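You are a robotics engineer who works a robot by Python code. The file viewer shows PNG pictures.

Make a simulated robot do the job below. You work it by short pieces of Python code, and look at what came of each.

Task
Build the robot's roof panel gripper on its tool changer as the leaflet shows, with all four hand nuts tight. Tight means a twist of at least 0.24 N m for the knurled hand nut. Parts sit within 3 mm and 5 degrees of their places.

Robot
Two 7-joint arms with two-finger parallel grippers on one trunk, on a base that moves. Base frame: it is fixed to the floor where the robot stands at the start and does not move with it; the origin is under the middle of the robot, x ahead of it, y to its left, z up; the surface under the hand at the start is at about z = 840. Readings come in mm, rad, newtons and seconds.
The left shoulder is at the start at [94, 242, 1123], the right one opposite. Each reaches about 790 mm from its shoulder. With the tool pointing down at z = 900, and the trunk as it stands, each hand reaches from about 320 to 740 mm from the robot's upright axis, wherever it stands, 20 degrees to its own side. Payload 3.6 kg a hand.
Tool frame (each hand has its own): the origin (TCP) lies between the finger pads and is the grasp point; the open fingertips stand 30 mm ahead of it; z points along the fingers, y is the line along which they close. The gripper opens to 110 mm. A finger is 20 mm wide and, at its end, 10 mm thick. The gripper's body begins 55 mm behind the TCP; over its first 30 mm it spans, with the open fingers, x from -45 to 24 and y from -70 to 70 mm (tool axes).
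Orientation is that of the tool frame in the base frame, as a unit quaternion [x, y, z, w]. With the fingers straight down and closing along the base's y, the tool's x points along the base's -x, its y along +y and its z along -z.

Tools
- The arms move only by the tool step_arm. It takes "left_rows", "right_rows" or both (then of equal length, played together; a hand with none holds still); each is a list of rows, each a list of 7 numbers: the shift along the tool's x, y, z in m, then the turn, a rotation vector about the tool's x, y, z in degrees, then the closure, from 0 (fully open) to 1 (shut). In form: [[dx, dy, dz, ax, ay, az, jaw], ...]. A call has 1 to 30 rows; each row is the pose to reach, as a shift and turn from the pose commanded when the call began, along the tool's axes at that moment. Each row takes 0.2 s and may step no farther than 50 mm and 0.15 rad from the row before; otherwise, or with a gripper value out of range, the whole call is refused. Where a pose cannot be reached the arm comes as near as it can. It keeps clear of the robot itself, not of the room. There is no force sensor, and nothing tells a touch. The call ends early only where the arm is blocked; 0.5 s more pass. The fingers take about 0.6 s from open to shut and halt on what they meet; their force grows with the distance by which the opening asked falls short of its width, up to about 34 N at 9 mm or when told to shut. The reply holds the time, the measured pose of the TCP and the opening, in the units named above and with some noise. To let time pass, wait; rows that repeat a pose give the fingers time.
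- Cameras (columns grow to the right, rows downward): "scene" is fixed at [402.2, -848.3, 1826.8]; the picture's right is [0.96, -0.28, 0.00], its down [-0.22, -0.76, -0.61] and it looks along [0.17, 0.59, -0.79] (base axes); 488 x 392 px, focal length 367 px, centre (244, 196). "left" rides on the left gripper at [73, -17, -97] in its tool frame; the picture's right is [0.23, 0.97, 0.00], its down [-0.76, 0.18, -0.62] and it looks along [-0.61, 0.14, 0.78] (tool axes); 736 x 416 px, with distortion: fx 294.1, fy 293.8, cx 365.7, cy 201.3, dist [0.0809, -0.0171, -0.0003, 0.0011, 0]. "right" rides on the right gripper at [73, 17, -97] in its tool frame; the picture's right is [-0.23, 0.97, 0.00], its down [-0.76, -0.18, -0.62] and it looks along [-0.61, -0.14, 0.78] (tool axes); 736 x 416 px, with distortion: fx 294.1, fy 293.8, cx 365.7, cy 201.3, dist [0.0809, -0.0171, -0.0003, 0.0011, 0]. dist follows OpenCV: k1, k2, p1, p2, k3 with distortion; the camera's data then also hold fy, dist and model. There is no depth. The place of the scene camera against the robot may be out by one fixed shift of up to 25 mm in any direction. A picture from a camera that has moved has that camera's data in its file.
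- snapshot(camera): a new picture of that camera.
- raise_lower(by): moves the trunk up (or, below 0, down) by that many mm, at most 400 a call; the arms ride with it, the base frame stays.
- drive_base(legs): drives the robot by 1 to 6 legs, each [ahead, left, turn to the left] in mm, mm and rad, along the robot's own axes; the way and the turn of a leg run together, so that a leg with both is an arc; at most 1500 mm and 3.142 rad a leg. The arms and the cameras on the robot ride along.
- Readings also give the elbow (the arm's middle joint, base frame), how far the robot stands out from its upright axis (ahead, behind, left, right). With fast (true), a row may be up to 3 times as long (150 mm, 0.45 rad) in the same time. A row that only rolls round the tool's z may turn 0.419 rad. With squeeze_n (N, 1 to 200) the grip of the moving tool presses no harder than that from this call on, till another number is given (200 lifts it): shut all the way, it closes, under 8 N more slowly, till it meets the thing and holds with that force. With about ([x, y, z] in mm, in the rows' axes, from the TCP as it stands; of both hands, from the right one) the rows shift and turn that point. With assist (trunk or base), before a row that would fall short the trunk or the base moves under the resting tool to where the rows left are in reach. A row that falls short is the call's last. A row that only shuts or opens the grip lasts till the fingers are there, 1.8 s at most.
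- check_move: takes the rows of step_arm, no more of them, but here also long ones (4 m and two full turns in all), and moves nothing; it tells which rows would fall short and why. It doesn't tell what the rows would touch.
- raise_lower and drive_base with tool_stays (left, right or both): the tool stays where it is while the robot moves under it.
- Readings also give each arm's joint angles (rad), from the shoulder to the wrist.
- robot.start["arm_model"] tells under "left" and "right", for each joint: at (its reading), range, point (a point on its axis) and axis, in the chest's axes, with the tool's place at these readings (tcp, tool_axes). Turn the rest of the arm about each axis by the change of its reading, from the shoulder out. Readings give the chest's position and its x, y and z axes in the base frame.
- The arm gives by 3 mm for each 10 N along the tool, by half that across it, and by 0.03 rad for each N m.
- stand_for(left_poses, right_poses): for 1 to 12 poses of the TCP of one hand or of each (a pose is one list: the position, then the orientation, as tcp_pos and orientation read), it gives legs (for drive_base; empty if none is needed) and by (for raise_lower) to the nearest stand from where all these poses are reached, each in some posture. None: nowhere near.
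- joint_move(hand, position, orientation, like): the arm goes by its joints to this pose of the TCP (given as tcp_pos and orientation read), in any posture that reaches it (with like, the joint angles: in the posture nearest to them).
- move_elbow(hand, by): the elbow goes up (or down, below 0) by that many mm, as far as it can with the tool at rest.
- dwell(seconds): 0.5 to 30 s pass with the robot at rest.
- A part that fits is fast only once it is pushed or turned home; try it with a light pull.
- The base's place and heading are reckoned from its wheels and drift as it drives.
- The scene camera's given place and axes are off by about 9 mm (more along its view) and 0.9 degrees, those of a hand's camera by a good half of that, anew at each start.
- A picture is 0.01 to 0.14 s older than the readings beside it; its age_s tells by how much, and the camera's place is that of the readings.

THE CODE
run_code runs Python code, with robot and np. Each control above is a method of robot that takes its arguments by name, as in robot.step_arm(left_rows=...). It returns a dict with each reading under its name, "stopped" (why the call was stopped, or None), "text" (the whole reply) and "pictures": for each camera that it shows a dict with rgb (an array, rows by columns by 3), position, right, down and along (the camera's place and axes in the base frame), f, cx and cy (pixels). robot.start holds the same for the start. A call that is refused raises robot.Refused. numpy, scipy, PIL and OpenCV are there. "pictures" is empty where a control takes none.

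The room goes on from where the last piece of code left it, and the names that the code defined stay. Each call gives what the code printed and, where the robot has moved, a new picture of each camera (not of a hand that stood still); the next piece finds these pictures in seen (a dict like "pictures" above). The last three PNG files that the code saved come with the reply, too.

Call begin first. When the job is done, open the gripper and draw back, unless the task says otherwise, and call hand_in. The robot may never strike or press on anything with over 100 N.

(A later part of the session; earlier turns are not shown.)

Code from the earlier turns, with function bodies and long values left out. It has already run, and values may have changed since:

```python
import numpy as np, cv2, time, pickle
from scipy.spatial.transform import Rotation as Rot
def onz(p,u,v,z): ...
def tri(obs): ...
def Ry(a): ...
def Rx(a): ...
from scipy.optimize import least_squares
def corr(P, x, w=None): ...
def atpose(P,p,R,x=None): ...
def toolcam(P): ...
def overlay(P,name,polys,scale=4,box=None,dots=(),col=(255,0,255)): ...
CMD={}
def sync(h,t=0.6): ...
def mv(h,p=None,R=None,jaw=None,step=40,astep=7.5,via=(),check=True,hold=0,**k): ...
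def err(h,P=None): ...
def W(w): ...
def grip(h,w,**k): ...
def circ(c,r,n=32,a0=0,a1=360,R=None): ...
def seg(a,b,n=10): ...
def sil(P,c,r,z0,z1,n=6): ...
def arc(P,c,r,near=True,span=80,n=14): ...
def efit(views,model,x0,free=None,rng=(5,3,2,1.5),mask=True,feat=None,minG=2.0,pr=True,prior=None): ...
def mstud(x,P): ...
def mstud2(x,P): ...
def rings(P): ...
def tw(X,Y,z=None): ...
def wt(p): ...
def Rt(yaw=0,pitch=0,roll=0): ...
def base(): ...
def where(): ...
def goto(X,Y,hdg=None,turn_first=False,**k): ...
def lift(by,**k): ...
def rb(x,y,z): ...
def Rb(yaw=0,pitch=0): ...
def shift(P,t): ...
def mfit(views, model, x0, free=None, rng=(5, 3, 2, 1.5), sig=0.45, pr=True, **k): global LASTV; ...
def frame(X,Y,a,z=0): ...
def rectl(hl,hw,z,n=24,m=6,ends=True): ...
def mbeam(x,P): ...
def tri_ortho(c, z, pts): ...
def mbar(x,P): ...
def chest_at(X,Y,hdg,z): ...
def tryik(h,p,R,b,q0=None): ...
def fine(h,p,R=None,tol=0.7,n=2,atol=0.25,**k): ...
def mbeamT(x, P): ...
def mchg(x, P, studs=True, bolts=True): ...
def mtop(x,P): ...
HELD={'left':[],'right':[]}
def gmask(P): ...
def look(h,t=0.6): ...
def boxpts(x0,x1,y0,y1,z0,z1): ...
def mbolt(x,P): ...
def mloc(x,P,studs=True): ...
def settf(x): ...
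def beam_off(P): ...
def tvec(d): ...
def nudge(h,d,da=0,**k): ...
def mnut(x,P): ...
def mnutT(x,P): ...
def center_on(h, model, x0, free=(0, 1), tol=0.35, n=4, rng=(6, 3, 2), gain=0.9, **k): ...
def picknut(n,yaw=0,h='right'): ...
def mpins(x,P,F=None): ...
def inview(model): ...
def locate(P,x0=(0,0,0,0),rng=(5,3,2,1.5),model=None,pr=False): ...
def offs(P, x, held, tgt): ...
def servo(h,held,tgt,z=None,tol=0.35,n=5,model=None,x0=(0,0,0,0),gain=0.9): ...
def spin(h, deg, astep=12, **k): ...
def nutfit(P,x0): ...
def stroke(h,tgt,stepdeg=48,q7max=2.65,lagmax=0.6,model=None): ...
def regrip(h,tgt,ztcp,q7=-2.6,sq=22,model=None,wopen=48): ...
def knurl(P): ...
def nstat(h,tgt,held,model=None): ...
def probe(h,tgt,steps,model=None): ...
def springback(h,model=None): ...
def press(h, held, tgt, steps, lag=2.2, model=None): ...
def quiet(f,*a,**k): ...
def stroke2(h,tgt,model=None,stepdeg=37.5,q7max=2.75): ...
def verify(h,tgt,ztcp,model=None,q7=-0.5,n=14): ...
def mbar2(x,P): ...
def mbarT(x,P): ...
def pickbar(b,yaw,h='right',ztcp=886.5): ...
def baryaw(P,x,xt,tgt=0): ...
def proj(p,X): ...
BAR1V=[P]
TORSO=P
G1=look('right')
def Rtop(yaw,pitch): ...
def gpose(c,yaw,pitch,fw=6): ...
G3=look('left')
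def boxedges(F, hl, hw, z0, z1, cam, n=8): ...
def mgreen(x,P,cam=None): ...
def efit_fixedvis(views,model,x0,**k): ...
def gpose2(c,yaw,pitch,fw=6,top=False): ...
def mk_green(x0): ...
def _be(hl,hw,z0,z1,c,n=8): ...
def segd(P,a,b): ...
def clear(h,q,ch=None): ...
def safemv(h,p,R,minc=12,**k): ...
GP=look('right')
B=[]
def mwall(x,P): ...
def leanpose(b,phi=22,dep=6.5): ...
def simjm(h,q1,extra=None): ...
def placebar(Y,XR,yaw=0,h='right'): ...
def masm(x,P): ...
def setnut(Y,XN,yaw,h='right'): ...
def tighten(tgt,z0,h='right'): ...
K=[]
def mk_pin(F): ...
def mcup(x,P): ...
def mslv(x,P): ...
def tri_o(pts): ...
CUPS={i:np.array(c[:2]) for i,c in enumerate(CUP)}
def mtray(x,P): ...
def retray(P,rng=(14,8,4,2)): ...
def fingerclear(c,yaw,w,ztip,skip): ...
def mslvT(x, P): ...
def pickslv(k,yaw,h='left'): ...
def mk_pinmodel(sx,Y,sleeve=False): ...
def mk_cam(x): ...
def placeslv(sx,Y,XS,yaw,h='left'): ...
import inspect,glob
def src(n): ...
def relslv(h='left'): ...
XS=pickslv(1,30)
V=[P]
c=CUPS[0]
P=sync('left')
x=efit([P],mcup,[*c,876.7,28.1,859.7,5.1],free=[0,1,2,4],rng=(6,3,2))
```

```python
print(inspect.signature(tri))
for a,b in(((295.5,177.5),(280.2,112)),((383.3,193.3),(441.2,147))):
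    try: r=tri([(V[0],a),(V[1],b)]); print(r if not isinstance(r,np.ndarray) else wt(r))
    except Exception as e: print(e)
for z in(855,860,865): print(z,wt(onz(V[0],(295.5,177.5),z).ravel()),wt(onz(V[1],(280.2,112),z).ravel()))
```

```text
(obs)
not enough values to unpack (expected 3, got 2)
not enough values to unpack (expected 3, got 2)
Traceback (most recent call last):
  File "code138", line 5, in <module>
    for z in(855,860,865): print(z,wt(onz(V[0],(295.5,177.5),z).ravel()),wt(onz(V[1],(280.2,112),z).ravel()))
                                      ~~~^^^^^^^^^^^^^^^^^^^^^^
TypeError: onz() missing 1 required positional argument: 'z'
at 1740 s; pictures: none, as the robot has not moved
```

```python
for a,b in(((295.5,177.5),(280.2,112)),((383.3,193.3),(441.2,147))):
    r=tri([(V[0],*a),(V[1],*b)]); print(r, wt(r if isinstance(r,np.ndarray) else r[0]))
```

```text
(array([411.729, 345.301, 853.63 ]), [0.2747872422146115, 0.27478724221467365]) [125.33  350.694 853.63 ]
(array([395.397, 458.457, 852.607]), [0.6736530997903879, 0.6736530997906415]) [124.787 465.02  852.607]
at 1740 s; pictures: none, as the robot has not moved
```

```python
def mcupT(x,P):
    R=Ry(x[3])@Rx(x[4]); o=np.array(x[:3])
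    return [o+c@R.T for c in(circ([0,0,0],28.1,64),circ([0,0,17.0],5.1,24))]
def cupT(P,z=None):
    x0=[0,0,14.5 if z is None else z,0,0]
    xt=efit([toolcam(P)],mcupT,x0,rng=(6,3,2,1.5),prior=lambda x:np.array([x[3]/3,x[4]/1.0,x[1]/1.0])*0.5)
    return xt
def pickcup(k,yaw,h='left',approach=True):
    c=CUPS[k]
    if approach: mv(h,tw(*c,1040),Rt(yaw),jaw=W(70)); mv(h,tw(*c,945),Rt(yaw),step=25)
    P=sync(h); P['occ']=[]
    x=efit([P],mcup,[*c,876.7,28.1,859.7,5.1],free=[0,1],rng=(8,4,2))
    P=fine(h,tw(x[0],x[1],915),Rt(yaw),step=15,n=1,tol=1.0); P,x=center_on(h,mcup,x,tol=0.9,n=2); CMD[h]=P['tool']
    mv(h,tw(x[0],x[1],891.5),Rt(yaw),step=8)
    P,x=center_on(h,mcup,x,tol=0.5,n=3)
    print('w',grip(h,0,squeeze_n=200)); P=look(h); print('on tray'); cupT(P)
    nudge(h,[0,0,14],step=4); nudge(h,[0,0,40],step=12); P=look(h); CUPS.pop(k)
    xt=cupT(P); overlay(toolcam(P),'a.png',mcupT(xt,toolcam(P)),4,(250,50,470,230))
    HELD[h]=[np.vstack([circ([xt[0],xt[1],xt[2]],29,24),circ([xt[0],xt[1],xt[2]+32],11,16)])]
    return xt
try: Rx
except NameError: Rx=lambda a:Rot.from_euler('x',a,degrees=True).as_matrix()
XC=pickcup(0,0,approach=False)
```

```text
fit [113.73 399.81 876.7   28.1  859.7    5.1 ] n 64 / 64 mad 0.15 px
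  off [-0.25 -0.27] part [113.3 399.8 876.7] tcp z 915.8
  off [-1.87 -0.59] part [113.6 399.4 876.7] tcp z 892.3
  off [-1.   -0.03] part [113.9 399.7 876.7] tcp z 891.7
  off [1.02 0.75] part [113.1 399.4 876.7] tcp z 892.5
  off [ 0.46 -0.37] part [113.9 400.2 876.7] tcp z 892.7
w 54.3
on tray
fit [-1.42 -0.07 16.83 -0.36  0.03] n 68 / 88 mad 0.16 px
fit [-1.37 -0.09 16.68 -0.11  0.16] n 67 / 88 mad 0.33 px
at 1752 s; pictures: scene, left, a.png
```

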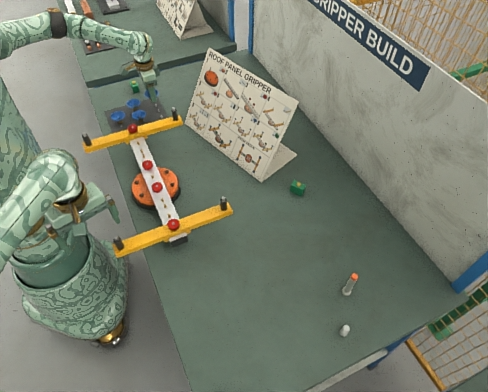

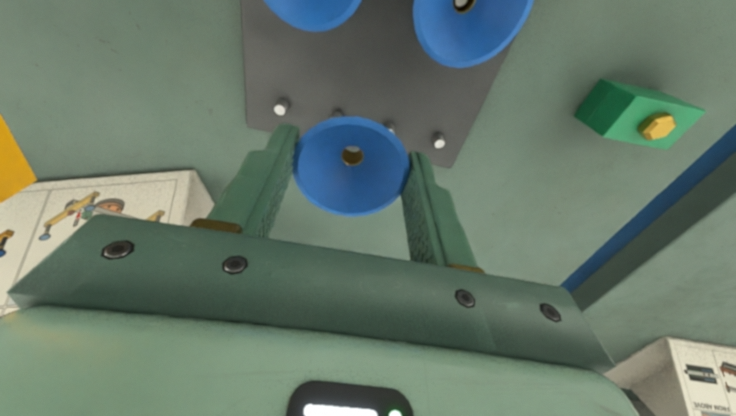

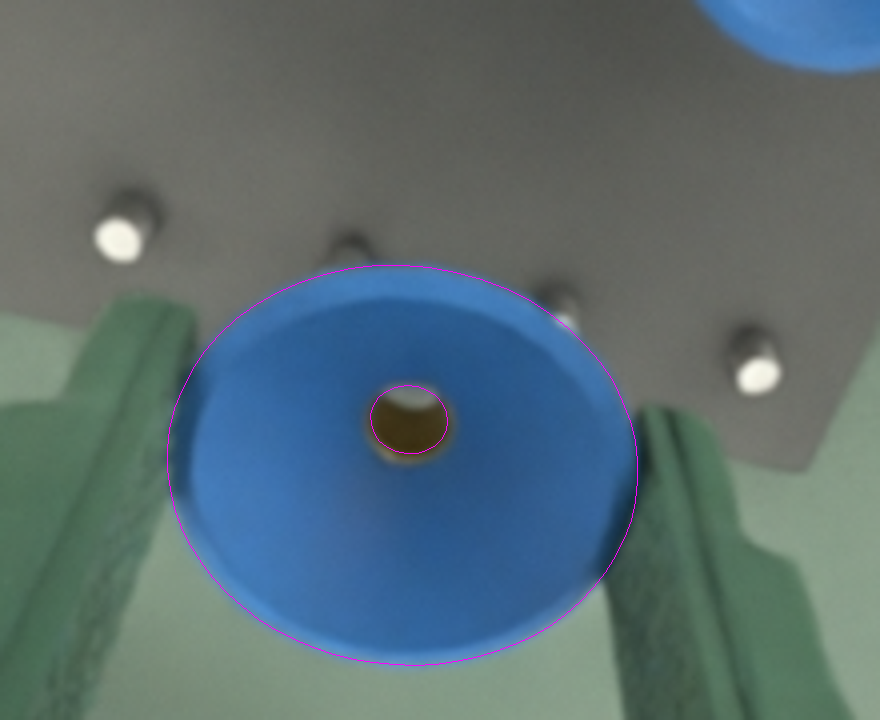

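```python
def cupbot(XC,L=32): return np.array(XC[:3])+Ry(XC[3])@Rx(XC[4])@np.array([0,0,L])
def overcup(sx,Y,yaw=-90,h='left'):
    M=mk_pinmodel(sx,Y,True); P=look(h); x=locate(P,rng=(12,8,5,3,2),model=M); x=locate(P,x,rng=(3,2,1.5),model=M,pr=True); settf(x); CMD[h]=P['tool']
    overlay(P,'b.png',M([0,0,0,x[3]],P),2)
    XC=cupT(P); SB=cupbot(XC); print('bottom',SB)
    fine(h,tw(sx*155,Y,986.5+SB[2]),Rt(yaw),step=20,n=1,tol=1.5)
    P,x,d=servo(h,SB,(sx*155,Y),z=985.5,tol=0.45,model=M); overlay(P,'a.png',M(x,P),2)
    return M,SB
sync('left'); mv('left',tw(113,400,1100),Rt(0)); mv('left',tw(155,228,1100),Rt(-90))
M,SB=overcup(1,220)
```

```text
Traceback (most recent call last):
  File "code141", line 9, in <module>
    sync('left'); mv('left',tw(113,400,1100),Rt(0)); mv('left',tw(155,228,1100),Rt(-90))
    ~~~~^^^^^^^^
  File "code22", line 19, in cal
    def cal(P): return atpose(P,*fused(P),XC[P['h']])
                                          ~~^^^^^^^^
IndexError: only integers, slices (`:`), ellipsis (`...`), numpy.newaxis (`None`) and integer or boolean arrays are valid indices
at 1753 s; pictures: scene
```

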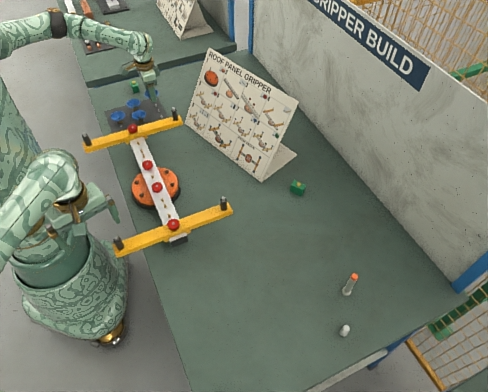

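```python
CUPT=XC.copy()
import os,subprocess
print(os.listdir('/workdir')); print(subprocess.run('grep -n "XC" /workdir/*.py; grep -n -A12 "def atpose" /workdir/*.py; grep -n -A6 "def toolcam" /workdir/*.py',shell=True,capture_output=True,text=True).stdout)
import dis
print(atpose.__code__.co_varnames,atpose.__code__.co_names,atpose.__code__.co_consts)
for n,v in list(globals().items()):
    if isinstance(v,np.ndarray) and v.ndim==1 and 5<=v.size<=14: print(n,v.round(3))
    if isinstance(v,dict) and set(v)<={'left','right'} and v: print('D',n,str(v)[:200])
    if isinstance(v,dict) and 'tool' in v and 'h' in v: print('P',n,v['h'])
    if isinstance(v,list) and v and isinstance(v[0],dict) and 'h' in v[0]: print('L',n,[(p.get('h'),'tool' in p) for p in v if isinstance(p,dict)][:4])
```

```text
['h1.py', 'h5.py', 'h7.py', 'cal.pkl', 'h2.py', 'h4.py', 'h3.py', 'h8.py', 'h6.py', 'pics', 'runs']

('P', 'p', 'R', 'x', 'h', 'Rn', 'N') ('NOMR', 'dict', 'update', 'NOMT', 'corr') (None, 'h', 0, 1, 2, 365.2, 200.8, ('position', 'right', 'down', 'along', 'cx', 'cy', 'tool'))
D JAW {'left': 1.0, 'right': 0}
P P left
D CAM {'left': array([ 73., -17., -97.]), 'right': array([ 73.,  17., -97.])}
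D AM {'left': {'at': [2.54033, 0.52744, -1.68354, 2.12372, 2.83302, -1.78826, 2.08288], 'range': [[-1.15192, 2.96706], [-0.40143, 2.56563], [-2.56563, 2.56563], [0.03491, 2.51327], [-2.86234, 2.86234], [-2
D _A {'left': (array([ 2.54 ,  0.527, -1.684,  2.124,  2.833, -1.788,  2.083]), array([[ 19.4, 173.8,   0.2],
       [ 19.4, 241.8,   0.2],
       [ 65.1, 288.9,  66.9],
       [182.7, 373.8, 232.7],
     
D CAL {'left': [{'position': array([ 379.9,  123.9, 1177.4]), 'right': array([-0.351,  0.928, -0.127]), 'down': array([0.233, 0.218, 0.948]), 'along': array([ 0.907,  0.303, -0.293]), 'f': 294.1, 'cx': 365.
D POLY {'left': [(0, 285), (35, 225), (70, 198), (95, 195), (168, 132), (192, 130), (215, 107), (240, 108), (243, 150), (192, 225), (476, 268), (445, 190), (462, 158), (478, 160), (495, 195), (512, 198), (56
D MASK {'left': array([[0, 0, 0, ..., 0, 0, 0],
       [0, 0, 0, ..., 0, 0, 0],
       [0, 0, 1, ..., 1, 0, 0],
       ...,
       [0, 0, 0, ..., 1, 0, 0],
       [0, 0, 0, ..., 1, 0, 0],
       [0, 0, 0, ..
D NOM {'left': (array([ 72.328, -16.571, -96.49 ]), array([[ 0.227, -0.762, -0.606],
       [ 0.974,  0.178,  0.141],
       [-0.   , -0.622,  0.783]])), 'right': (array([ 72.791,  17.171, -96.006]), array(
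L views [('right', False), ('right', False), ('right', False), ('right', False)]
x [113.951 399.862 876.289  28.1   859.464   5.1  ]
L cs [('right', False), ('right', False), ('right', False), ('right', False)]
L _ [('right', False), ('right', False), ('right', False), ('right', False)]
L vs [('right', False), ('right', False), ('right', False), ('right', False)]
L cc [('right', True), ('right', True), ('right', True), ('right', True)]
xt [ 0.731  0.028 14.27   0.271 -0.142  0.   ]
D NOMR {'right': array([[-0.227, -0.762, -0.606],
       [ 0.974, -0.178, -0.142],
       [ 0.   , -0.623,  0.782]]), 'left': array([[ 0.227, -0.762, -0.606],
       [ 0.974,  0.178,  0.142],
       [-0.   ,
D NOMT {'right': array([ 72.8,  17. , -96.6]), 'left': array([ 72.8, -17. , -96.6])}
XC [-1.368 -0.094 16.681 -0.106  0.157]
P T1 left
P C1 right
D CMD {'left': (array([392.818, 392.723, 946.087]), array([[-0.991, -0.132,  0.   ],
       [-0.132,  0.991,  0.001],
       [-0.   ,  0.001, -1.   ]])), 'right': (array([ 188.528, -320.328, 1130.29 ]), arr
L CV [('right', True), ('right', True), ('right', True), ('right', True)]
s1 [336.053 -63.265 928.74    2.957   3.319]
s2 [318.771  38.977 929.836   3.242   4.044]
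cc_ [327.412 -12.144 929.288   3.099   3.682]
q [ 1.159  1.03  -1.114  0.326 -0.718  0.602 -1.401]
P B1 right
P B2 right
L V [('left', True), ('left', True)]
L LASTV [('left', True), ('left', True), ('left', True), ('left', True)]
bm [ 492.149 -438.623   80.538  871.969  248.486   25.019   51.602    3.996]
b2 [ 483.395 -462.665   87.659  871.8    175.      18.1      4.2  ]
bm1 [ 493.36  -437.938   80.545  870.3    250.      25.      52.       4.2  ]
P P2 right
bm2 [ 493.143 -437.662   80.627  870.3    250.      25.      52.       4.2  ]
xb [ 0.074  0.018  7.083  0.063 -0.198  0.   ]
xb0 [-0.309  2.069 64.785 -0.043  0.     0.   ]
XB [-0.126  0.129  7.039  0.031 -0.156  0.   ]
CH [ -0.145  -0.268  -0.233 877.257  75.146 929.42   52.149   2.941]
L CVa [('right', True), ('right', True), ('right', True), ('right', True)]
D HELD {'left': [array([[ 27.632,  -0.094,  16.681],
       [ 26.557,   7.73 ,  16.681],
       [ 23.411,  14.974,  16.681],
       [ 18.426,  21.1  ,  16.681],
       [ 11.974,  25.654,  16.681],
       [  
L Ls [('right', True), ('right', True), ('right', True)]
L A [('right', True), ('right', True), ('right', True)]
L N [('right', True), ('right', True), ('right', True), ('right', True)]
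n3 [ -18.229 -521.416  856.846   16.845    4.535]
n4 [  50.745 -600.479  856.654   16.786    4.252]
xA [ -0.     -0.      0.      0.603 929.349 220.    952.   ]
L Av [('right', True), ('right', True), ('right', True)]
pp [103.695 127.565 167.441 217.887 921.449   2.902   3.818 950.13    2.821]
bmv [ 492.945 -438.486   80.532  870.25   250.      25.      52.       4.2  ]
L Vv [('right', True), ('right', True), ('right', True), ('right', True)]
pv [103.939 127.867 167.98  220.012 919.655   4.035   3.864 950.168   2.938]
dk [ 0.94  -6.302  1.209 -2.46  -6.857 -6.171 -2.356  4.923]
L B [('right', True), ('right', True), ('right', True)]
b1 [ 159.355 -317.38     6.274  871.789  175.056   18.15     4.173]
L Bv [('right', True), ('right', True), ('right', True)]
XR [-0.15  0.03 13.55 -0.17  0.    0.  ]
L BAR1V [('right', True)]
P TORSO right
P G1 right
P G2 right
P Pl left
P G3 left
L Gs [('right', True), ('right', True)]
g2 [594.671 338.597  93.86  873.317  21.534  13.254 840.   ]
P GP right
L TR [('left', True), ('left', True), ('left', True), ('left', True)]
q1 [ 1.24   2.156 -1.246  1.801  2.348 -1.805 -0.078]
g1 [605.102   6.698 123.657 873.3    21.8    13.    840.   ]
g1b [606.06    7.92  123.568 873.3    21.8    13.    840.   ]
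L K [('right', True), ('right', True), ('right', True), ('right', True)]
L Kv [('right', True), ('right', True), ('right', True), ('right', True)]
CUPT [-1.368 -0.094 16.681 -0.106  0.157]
at 1753 s; pictures: none, as the robot has not moved
```

```python
import pickle
try:
    pk=pickle.load(open('/workdir/cal.pkl','rb')); print(type(pk), list(pk.keys()) if isinstance(pk,dict) else len(pk))
except Exception as e: print(e)
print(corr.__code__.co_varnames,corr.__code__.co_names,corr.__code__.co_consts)
def recov(P,n=6):
    def f(x):
        N=atpose(P,*P['tool'],x); return np.r_[N['position']-P['position'],100*(N['right']-P['right']),100*(N['down']-P['down']),100*(N['along']-P['along']),N['cx']-P['cx'],N['cy']-P['cy'],N['f']-P['f']]
    s=least_squares(f,np.zeros(n)+0.01); return s.x,abs(s.fun).max()
for nm,Pq in[('V0',V[0]),('V1',V[1]),('P',P),('G3',G3),('K0',K[0]),('K1',K[1]),('GP',GP),('G1',G1),('TORSO',TORSO),('BAR1V',BAR1V[0]),('B0',B[0])]:
    try: x_,e_=recov(Pq); print(nm,Pq['h'],x_.round(4),'%.1e'%e_)
    except Exception as e: print(nm,e)
```

```text
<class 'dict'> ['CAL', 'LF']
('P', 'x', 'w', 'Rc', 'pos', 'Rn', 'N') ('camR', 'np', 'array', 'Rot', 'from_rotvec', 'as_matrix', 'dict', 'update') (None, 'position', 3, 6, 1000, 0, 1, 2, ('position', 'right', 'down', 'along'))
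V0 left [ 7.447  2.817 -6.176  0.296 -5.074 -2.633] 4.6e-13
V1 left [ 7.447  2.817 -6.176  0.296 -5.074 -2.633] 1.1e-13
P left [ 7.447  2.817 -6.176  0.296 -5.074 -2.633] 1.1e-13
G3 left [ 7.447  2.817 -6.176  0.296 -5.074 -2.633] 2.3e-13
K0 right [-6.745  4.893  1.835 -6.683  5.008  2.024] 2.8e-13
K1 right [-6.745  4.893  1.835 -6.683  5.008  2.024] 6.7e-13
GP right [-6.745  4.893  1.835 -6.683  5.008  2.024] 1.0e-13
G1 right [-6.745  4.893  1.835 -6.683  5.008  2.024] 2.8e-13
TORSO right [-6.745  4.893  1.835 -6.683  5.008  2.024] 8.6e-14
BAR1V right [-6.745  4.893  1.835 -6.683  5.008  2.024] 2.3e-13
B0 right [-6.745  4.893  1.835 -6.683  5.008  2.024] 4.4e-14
at 1753 s; pictures: none, as the robot has not moved
```

```python
XC={'left':recov(V[0])[0],'right':recov(K[0])[0]}
pickle.dump(XC,open('/workdir/XC.pkl','wb'))
P=sync('left'); cupT(P)
mv('left',tw(113,400,1100),Rt(0)); mv('left',tw(155,228,1100),Rt(-90))
M,SB=overcup(1,220)
```

```text
fit [-1.48 -0.05 16.9  -0.31  0.15] n 68 / 88 mad 0.34 px
fit [-6.21  0.8  -0.48 -1.73] n 193 / 194 mad 0.27 px
TF {'o': array([329.791, -19.411]), 'a': np.float64(7.465871817344695)}
fit [ 0.   0.  14.5  0.   0. ] n 0 / 88 mad nan px
bottom [ 0.   0.  46.5]
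  off [ -1.07  -0.06 985.72] asm [-0.14  0.36  0.02 -0.3 ]
  off [ -0.7   -0.32 986.24] asm [0.34 1.12 0.02 0.3 ]
  off [ -0.67  -0.33 986.07] asm [0.34 1.15 0.03 0.4 ]
  off [  0.27   0.37 986.44] asm [-0.63  0.65 -0.06 -0.27]
  off [ -0.11  -0.28 985.33] asm [ 0.07  0.14  0.04 -1.17]
at 1766 s; pictures: scene, left, b.png, a.png
```

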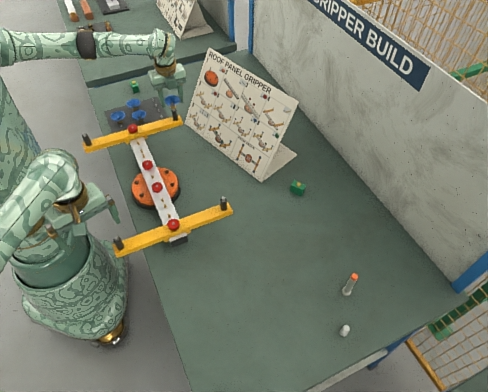

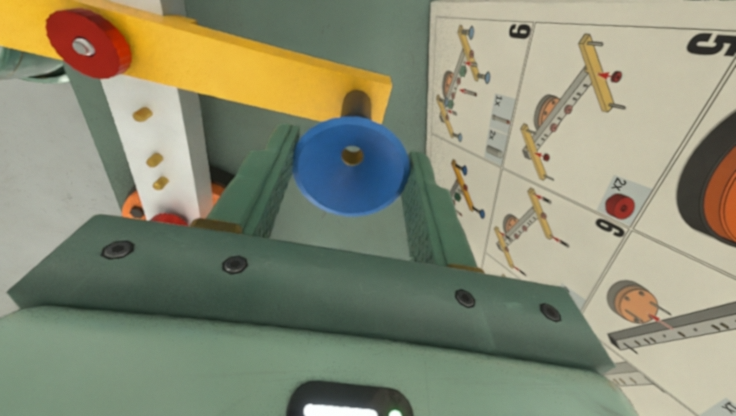

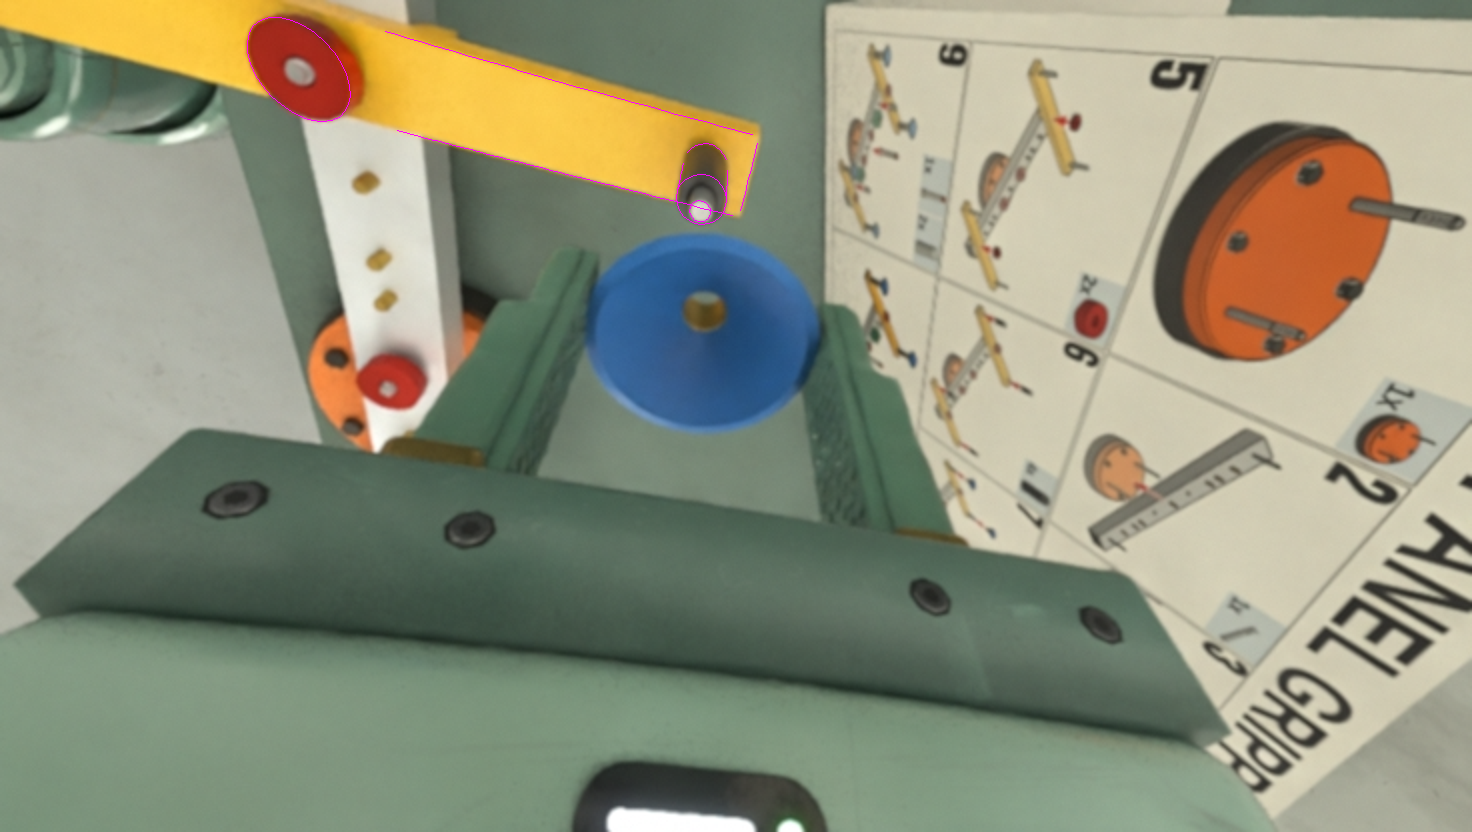

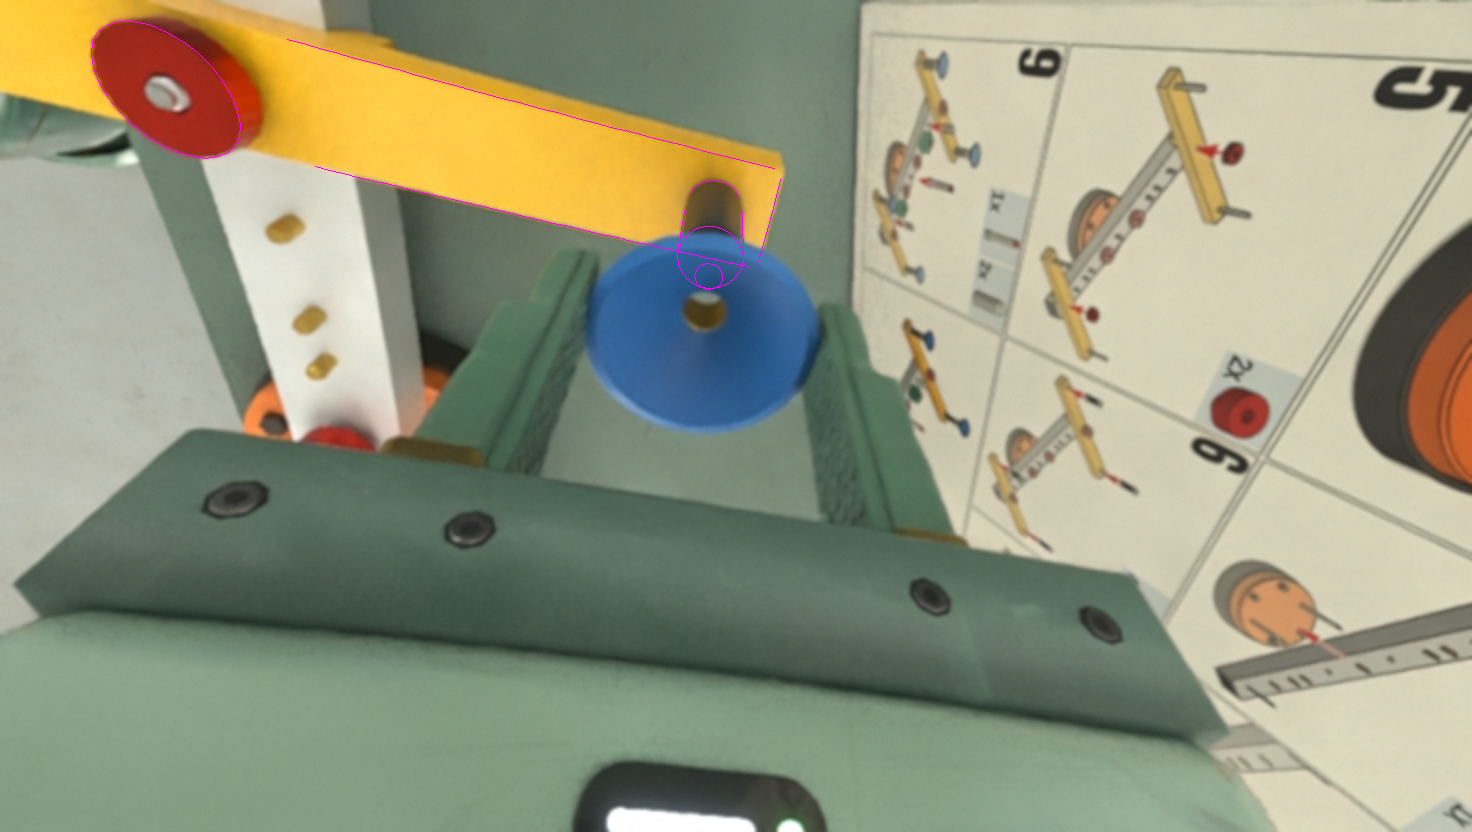

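```python
def cupT(P,z=None,pr=True):
    T_=toolcam(P); T_['occ']=[]
    return efit([T_],mcupT,[0,0,15.5 if z is None else z,0,0],rng=(6,3,2,1.5),prior=lambda x:np.array([x[3]/3,x[4]/1.0,x[1]/1.0])*0.5,pr=pr)
nudge('left',[0,0,2]); P=look('left'); CUPT=cupT(P); SB=cupbot(CUPT)+np.array([0.25,0,-0.4]); print(SB)
P,x,d=servo('left',SB,(155,220),z=985,tol=0.45,model=M)
P,d,L=press('left',SB,(155,220),[2,2,2,2,2,2,2,1.5,1.5,1.5],lag=2.3,model=M); cupT(P); overlay(P,'a.png',[],4,(230,30,480,240))
```

```text
fit [-1.51 -0.07 16.76 -0.32  0.34] n 67 / 88 mad 0.29 px
[-1.434 -0.256 48.358]
  off [ -0.1   -1.3  986.18] asm [ 0.09  0.7  -0.04 -0.9 ]
  off [  0.82  -0.1  985.09] asm [ 0.87  1.14  0.02 -1.12]
  off [ -0.61  -0.62 984.62] asm [0.94 0.69 0.02 0.3 ]
  off [ -0.12  -0.8  983.98] asm [ 0.62  0.09  0.01 -0.3 ]
  off [  0.18   0.07 986.13] asm [ 1.14  0.32  0.05 -0.07]
  at [  0.2   -1.17 983.12] behind -0.9 tilt [ 0.42  0.16 -0.04] asm [-0.5  1.  -0.  -0.1]
  at [ -0.2   -0.22 981.16] behind 0.0 tilt [0.4  0.19 0.  ] asm [ 0.2  0.9  0.  -0.7]
  at [ -0.59   0.01 979.74] behind 0.6 tilt [0.43 0.13 0.02] asm [ 1.   1.2  0.  -1.3]
  at [ -0.4   -0.08 978.55] behind 1.4 tilt [ 0.27 -0.    0.08] asm [ 0.7  0.2  0.1 -0.5]
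  at [  0.19   0.36 975.76] behind 0.6 tilt [ 0.21  0.1  -0.01] asm [ 0.3  0.8  0.1 -0.1]
  at [  0.18   1.17 974.79] behind 1.0 tilt [ 0.2  -0.01  0.03] asm [ 1.2  0.4  0.1 -0.3]
  at [  0.03   1.03 971.43] behind -0.3 tilt [0.3  0.01 0.04] asm [ 1.3  1.3  0.1 -0.4]
  at [  0.01   0.81 969.26] behind -0.7 tilt [ 0.33 -0.07 -0.02] asm [ 0.9  0.4  0.1 -0.9]
  at [  0.01   0.85 968.95] behind 1.2 tilt [ 0.41 -0.12  0.01] asm [ 0.9  0.4  0.1 -0.8]
  at [  0.26  -0.23 969.08] behind 2.8 tilt [ 0.24 -0.06  0.05] asm [ 1.3  0.4  0.2 -1. ]
fit [-2.39  0.53 19.6   0.92 -2.43] n 68 / 88 mad 0.49 px
at 1783 s; pictures: scene, left, a.png
```

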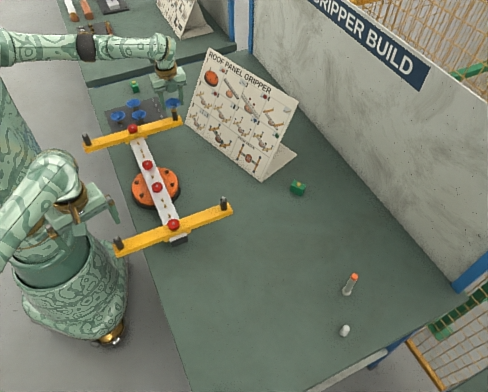

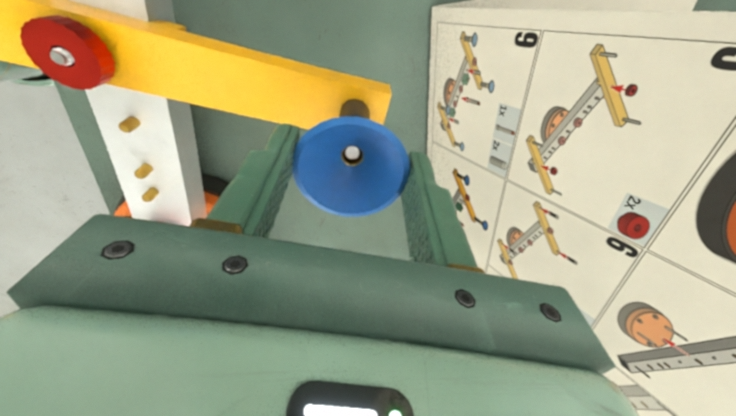

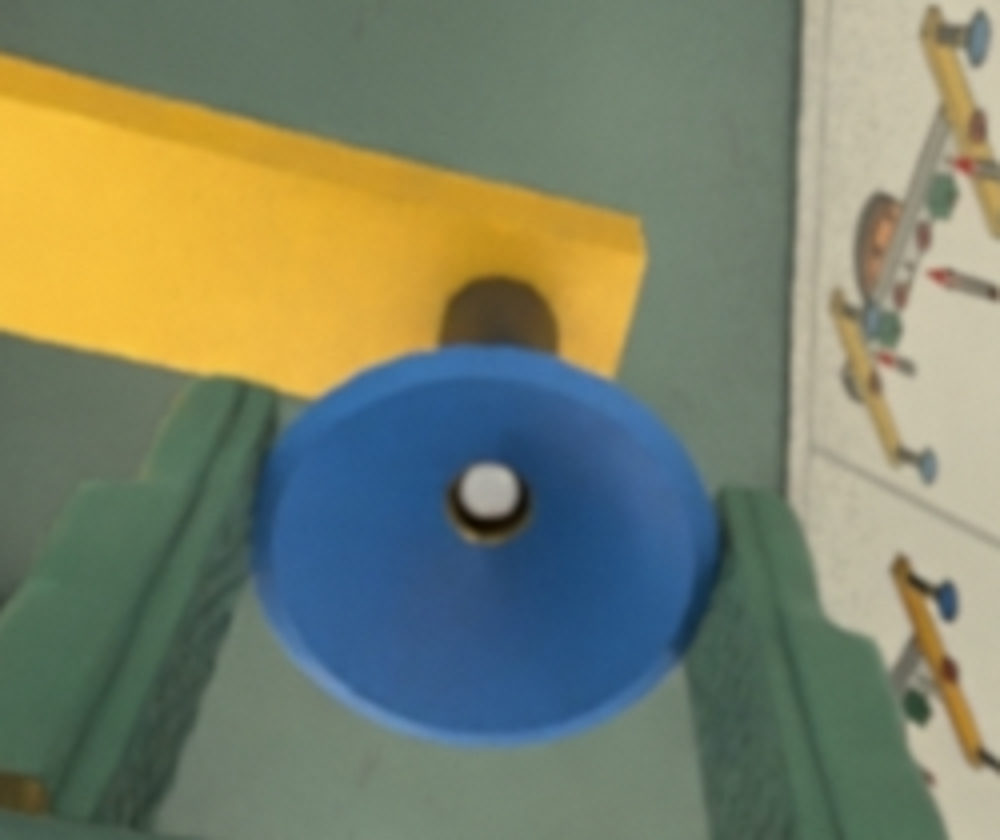

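```python
def trace(h,held,tgt,steps,model):
    for s in steps:
        nudge(h,[0,0,s],step=4); P=look(h,0.5); x=locate(P,model=model); d=offs(P,x,held,tgt); print('  step',s,'at',d.round(2),'cmd z %.1f'%(CMD[h][0][2]-held[2]),'w',P['w'])
    return P
P=trace('left',SB,(155,220),[1.5,1.5,1.5,1.5,1.5],M); overlay(P,'a.png',[],4,(230,30,480,240))
```

```text
step 1.5 at [  0.24  -0.22 969.09] cmd z 968.5 w 54.3
  step 1.5 at [  0.23  -0.19 969.12] cmd z 970.0 w 54.3
  step 1.5 at [  0.18  -0.17 969.16] cmd z 971.5 w 54.3
  step 1.5 at [  0.15  -0.14 969.14] cmd z 973.0 w 54.3
  step 1.5 at [  0.14  -0.14 969.09] cmd z 974.5 w 54.3
at 1787 s; pictures: scene, a.png
```

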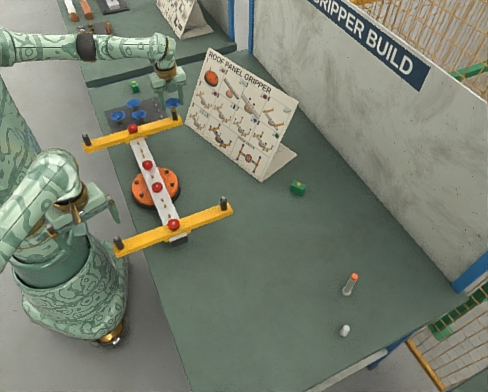

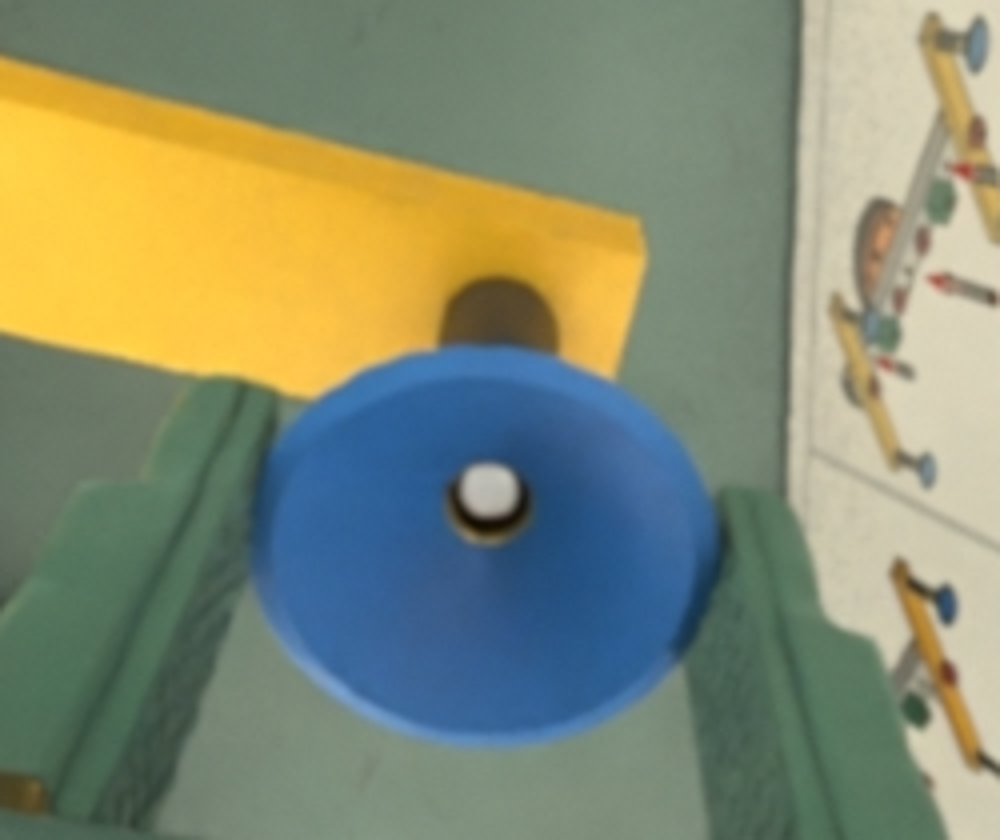

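```python
nudge('left',[0,0,-4.5],step=4); grip('left',72); HELD['left']=[]; nudge('left',[0,0,70],step=15); P=sync('left')
xc=efit([P],mcup,[155,220,1002,28.1,985,5.1],free=[0,1,2],rng=(5,3,2)); x=locate(P,model=M,pr=True); overlay(P,'b.png',mcup(xc,P),2)
mv('left',tw(140,240,1110),Rt(-90)); mv('left',tw(-20,400,1080),Rt(0),jaw=W(70)); mv('left',tw(-20,400,1060),Rt(0)); P=look('left'); retray(P)
for k in CUPS: print(k,CUPS[k],[ (y,round(float(fingerclear(CUPS[k],y,70,861,('c',k))),1)) for y in range(-90,91,15)])
where()
```

```text
fit [ 155.64  221.28 1000.57   28.1   985.      5.1 ] n 64 / 64 mad 0.19 px
fit [ 2.27  0.14  0.45 -0.53] n 155 / 194 mad 0.38 px
fit [ 3.24 -0.53  0.42] n 116 / 120 mad 0.16 px
1 [ 45.647 442.48 ] [(-90, 20.6), (-75, 14.9), (-60, 15.2), (-45, 14.3), (-30, 8.4), (-15, 3.0), (0, 3.9), (15, 2.9), (30, 7.6), (45, 17.4), (60, 28.9), (75, 30.4), (90, 20.6)]
2 [ 46.66  364.516] [(-90, 6.8), (-75, 13.9), (-60, 24.7), (-45, 18.5), (-30, 8.4), (-15, 3.0), (0, 3.9), (15, 2.9), (30, 7.6), (45, 8.0), (60, 5.8), (75, 6.3), (90, 6.8)]
3 [-28.937 393.087] [(-90, 6.8), (-75, 13.9), (-60, 15.2), (-45, 14.3), (-30, 17.2), (-15, 25.5), (0, 36.6), (15, 27.5), (30, 16.3), (45, 8.0), (60, 5.8), (75, 6.3), (90, 6.8)]
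base T [-443.2  118.3] hdg -13.8 chest z 1265.4
  left T [ -21.2  402.9 1059. ] ypr [-0.1  0.2 -0.2] w 70.4 q [ 1.31  1.48 -1.26  2.22  2.13 -1.89  1.58] elbow T [-206.  628. 1256.]
  right T [-178.7 -279.1 1129.6] ypr [106.2   0.1  -0.1] w 109.8 q [ 1.69  1.32 -1.4   2.24 -2.17  2.13  1.25] elbow T [-417. -440. 1273.]
at 1796 s; pictures: scene, left, b.png
```

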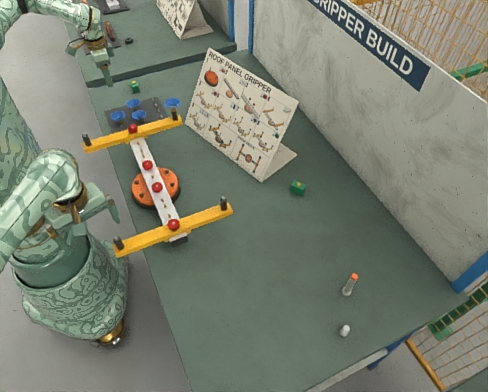

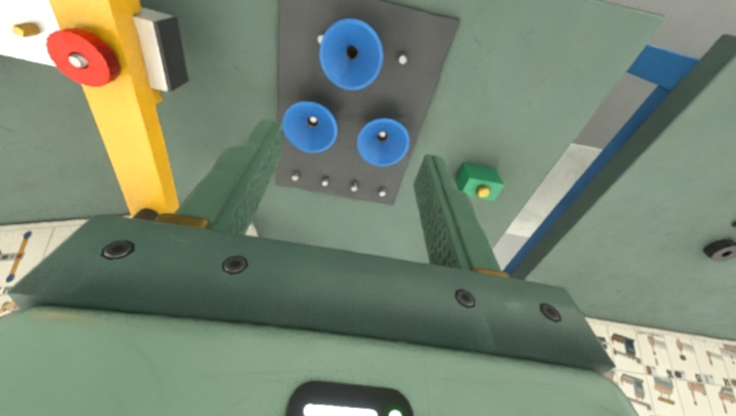

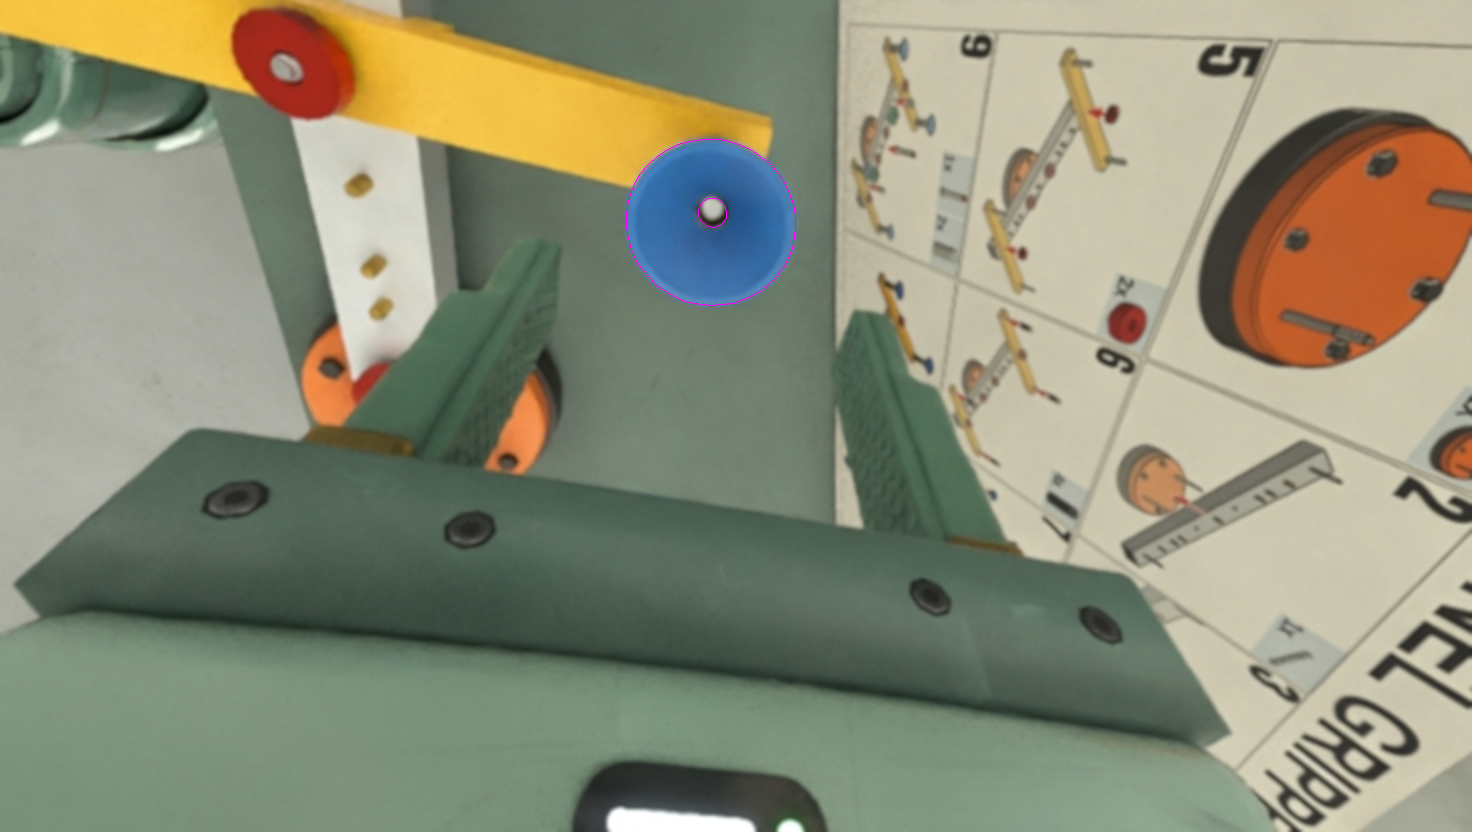

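```python
CUPT=pickcup(2,-55)
```

```text
fit [ 45.8  364.62 876.7   28.1  859.7    5.1 ] n 64 / 64 mad 0.41 px
  off [-0.86 -0.09] part [ 45.7 364.7 876.7] tcp z 914.3
  off [ 0.97 -0.28] part [ 45.8 364.5 876.7] tcp z 892.7
  off [-0.29  0.21] part [ 46.4 364.3 876.7] tcp z 892.5
w 54.4
on tray
fit [ 0.59 -0.08 15.96  0.36 -0.16] n 67 / 88 mad 0.25 px
fit [ 0.49 -0.04 16.04  0.43  0.13] n 67 / 88 mad 0.28 px
at 1810 s; pictures: scene, left, a.png
```

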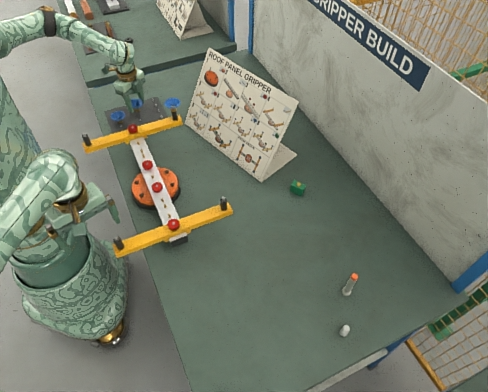

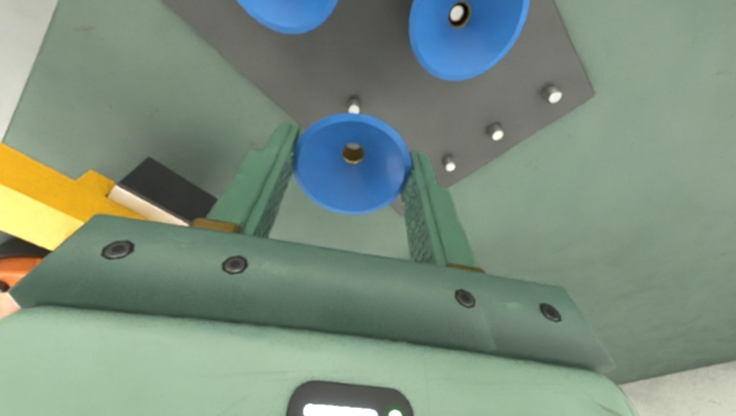

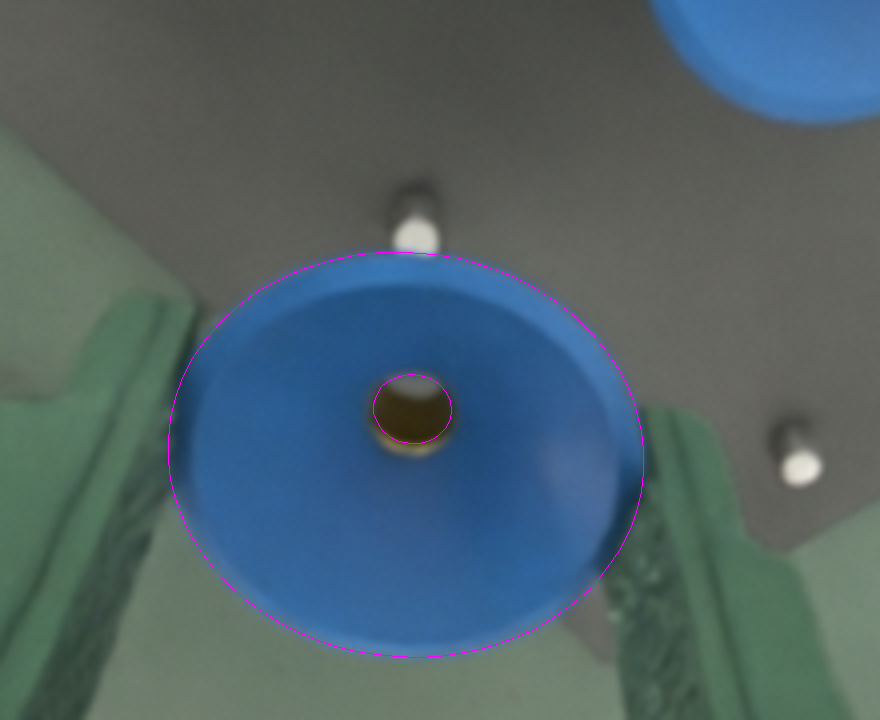

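```python
def overcup(sx,Y,ct,yaw=-90,h='left'):
    M=mk_pinmodel(sx,Y,True); P=look(h); x=locate(P,rng=(16,10,5,3,2),model=M); x=locate(P,x,rng=(3,2,1.5),model=M,pr=True); settf(x); CMD[h]=P['tool']
    overlay(P,'b.png',M([0,0,0,x[3]],P),2)
    c2=cupT(P); 
    assert np.abs(c2-ct)[:3].max()<1.0 and abs(c2[3]-ct[3])<1.5
    ct=(c2+ct)/2; ct[4]=0; SB=cupbot(ct,31.6); SB[0]+=0.25; print('bottom',SB)
    fine(h,tw(sx*155,Y,987+SB[2]),Rt(yaw),step=20,n=1,tol=1.5)
    P,x,d=servo(h,SB,(sx*155,Y),z=985,tol=0.45,model=M); overlay(P,'a.png',M(x,P),2)
    return M,SB
sync('left'); mv('left',tw(46,364,1110),Rt(-55)); mv('left',tw(40,230,1115),Rt(-90))
goto(-440,-310,-15)
mv('left',tw(153,-212,1102),Rt(-90))
M,SB=overcup(1,-220,CUPT); where()
```

```text
base T [-438.4 -317.6] hdg -14.7 chest z 1266.3
  left T [  42.8 -217.6 1111.7] ypr [-90.8  -0.1   0.1] w 54.4 q [ 1.48  0.82 -1.23  1.93  2.36 -2.28  0.58] elbow T [ -56.   49. 1234.]
  right T [-182.4 -720.1 1129.9] ypr [105.5  -0.    0. ] w 109.8 q [ 1.69  1.32 -1.4   2.24 -2.17  2.13  1.25] elbow T [-421. -879. 1272.]
fit [ 4.23 -4.34  0.41 -0.08] n 166 / 194 mad 0.24 px
TF {'o': array([334.548, -23.161]), 'a': np.float64(7.879678925292399)}
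fit [-3.11  0.68 24.26 -2.36 -0.13] n 69 / 88 mad 0.56 px
Traceback (most recent call last):
  File "code149", line 13, in <module>
    M,SB=overcup(1,-220,CUPT); where()
         ~~~~~~~^^^^^^^^^^^^^
  File "code149", line 5, in overcup
    assert np.abs(c2-ct)[:3].max()<1.0 and abs(c2[3]-ct[3])<1.5
           ^^^^^^^^^^^^^^^^^^^^^^^^^^^^^^^^^^^^^^^^^^^^^^^^^^^^
AssertionError
at 1820 s; pictures: scene, right, left, b.png
```

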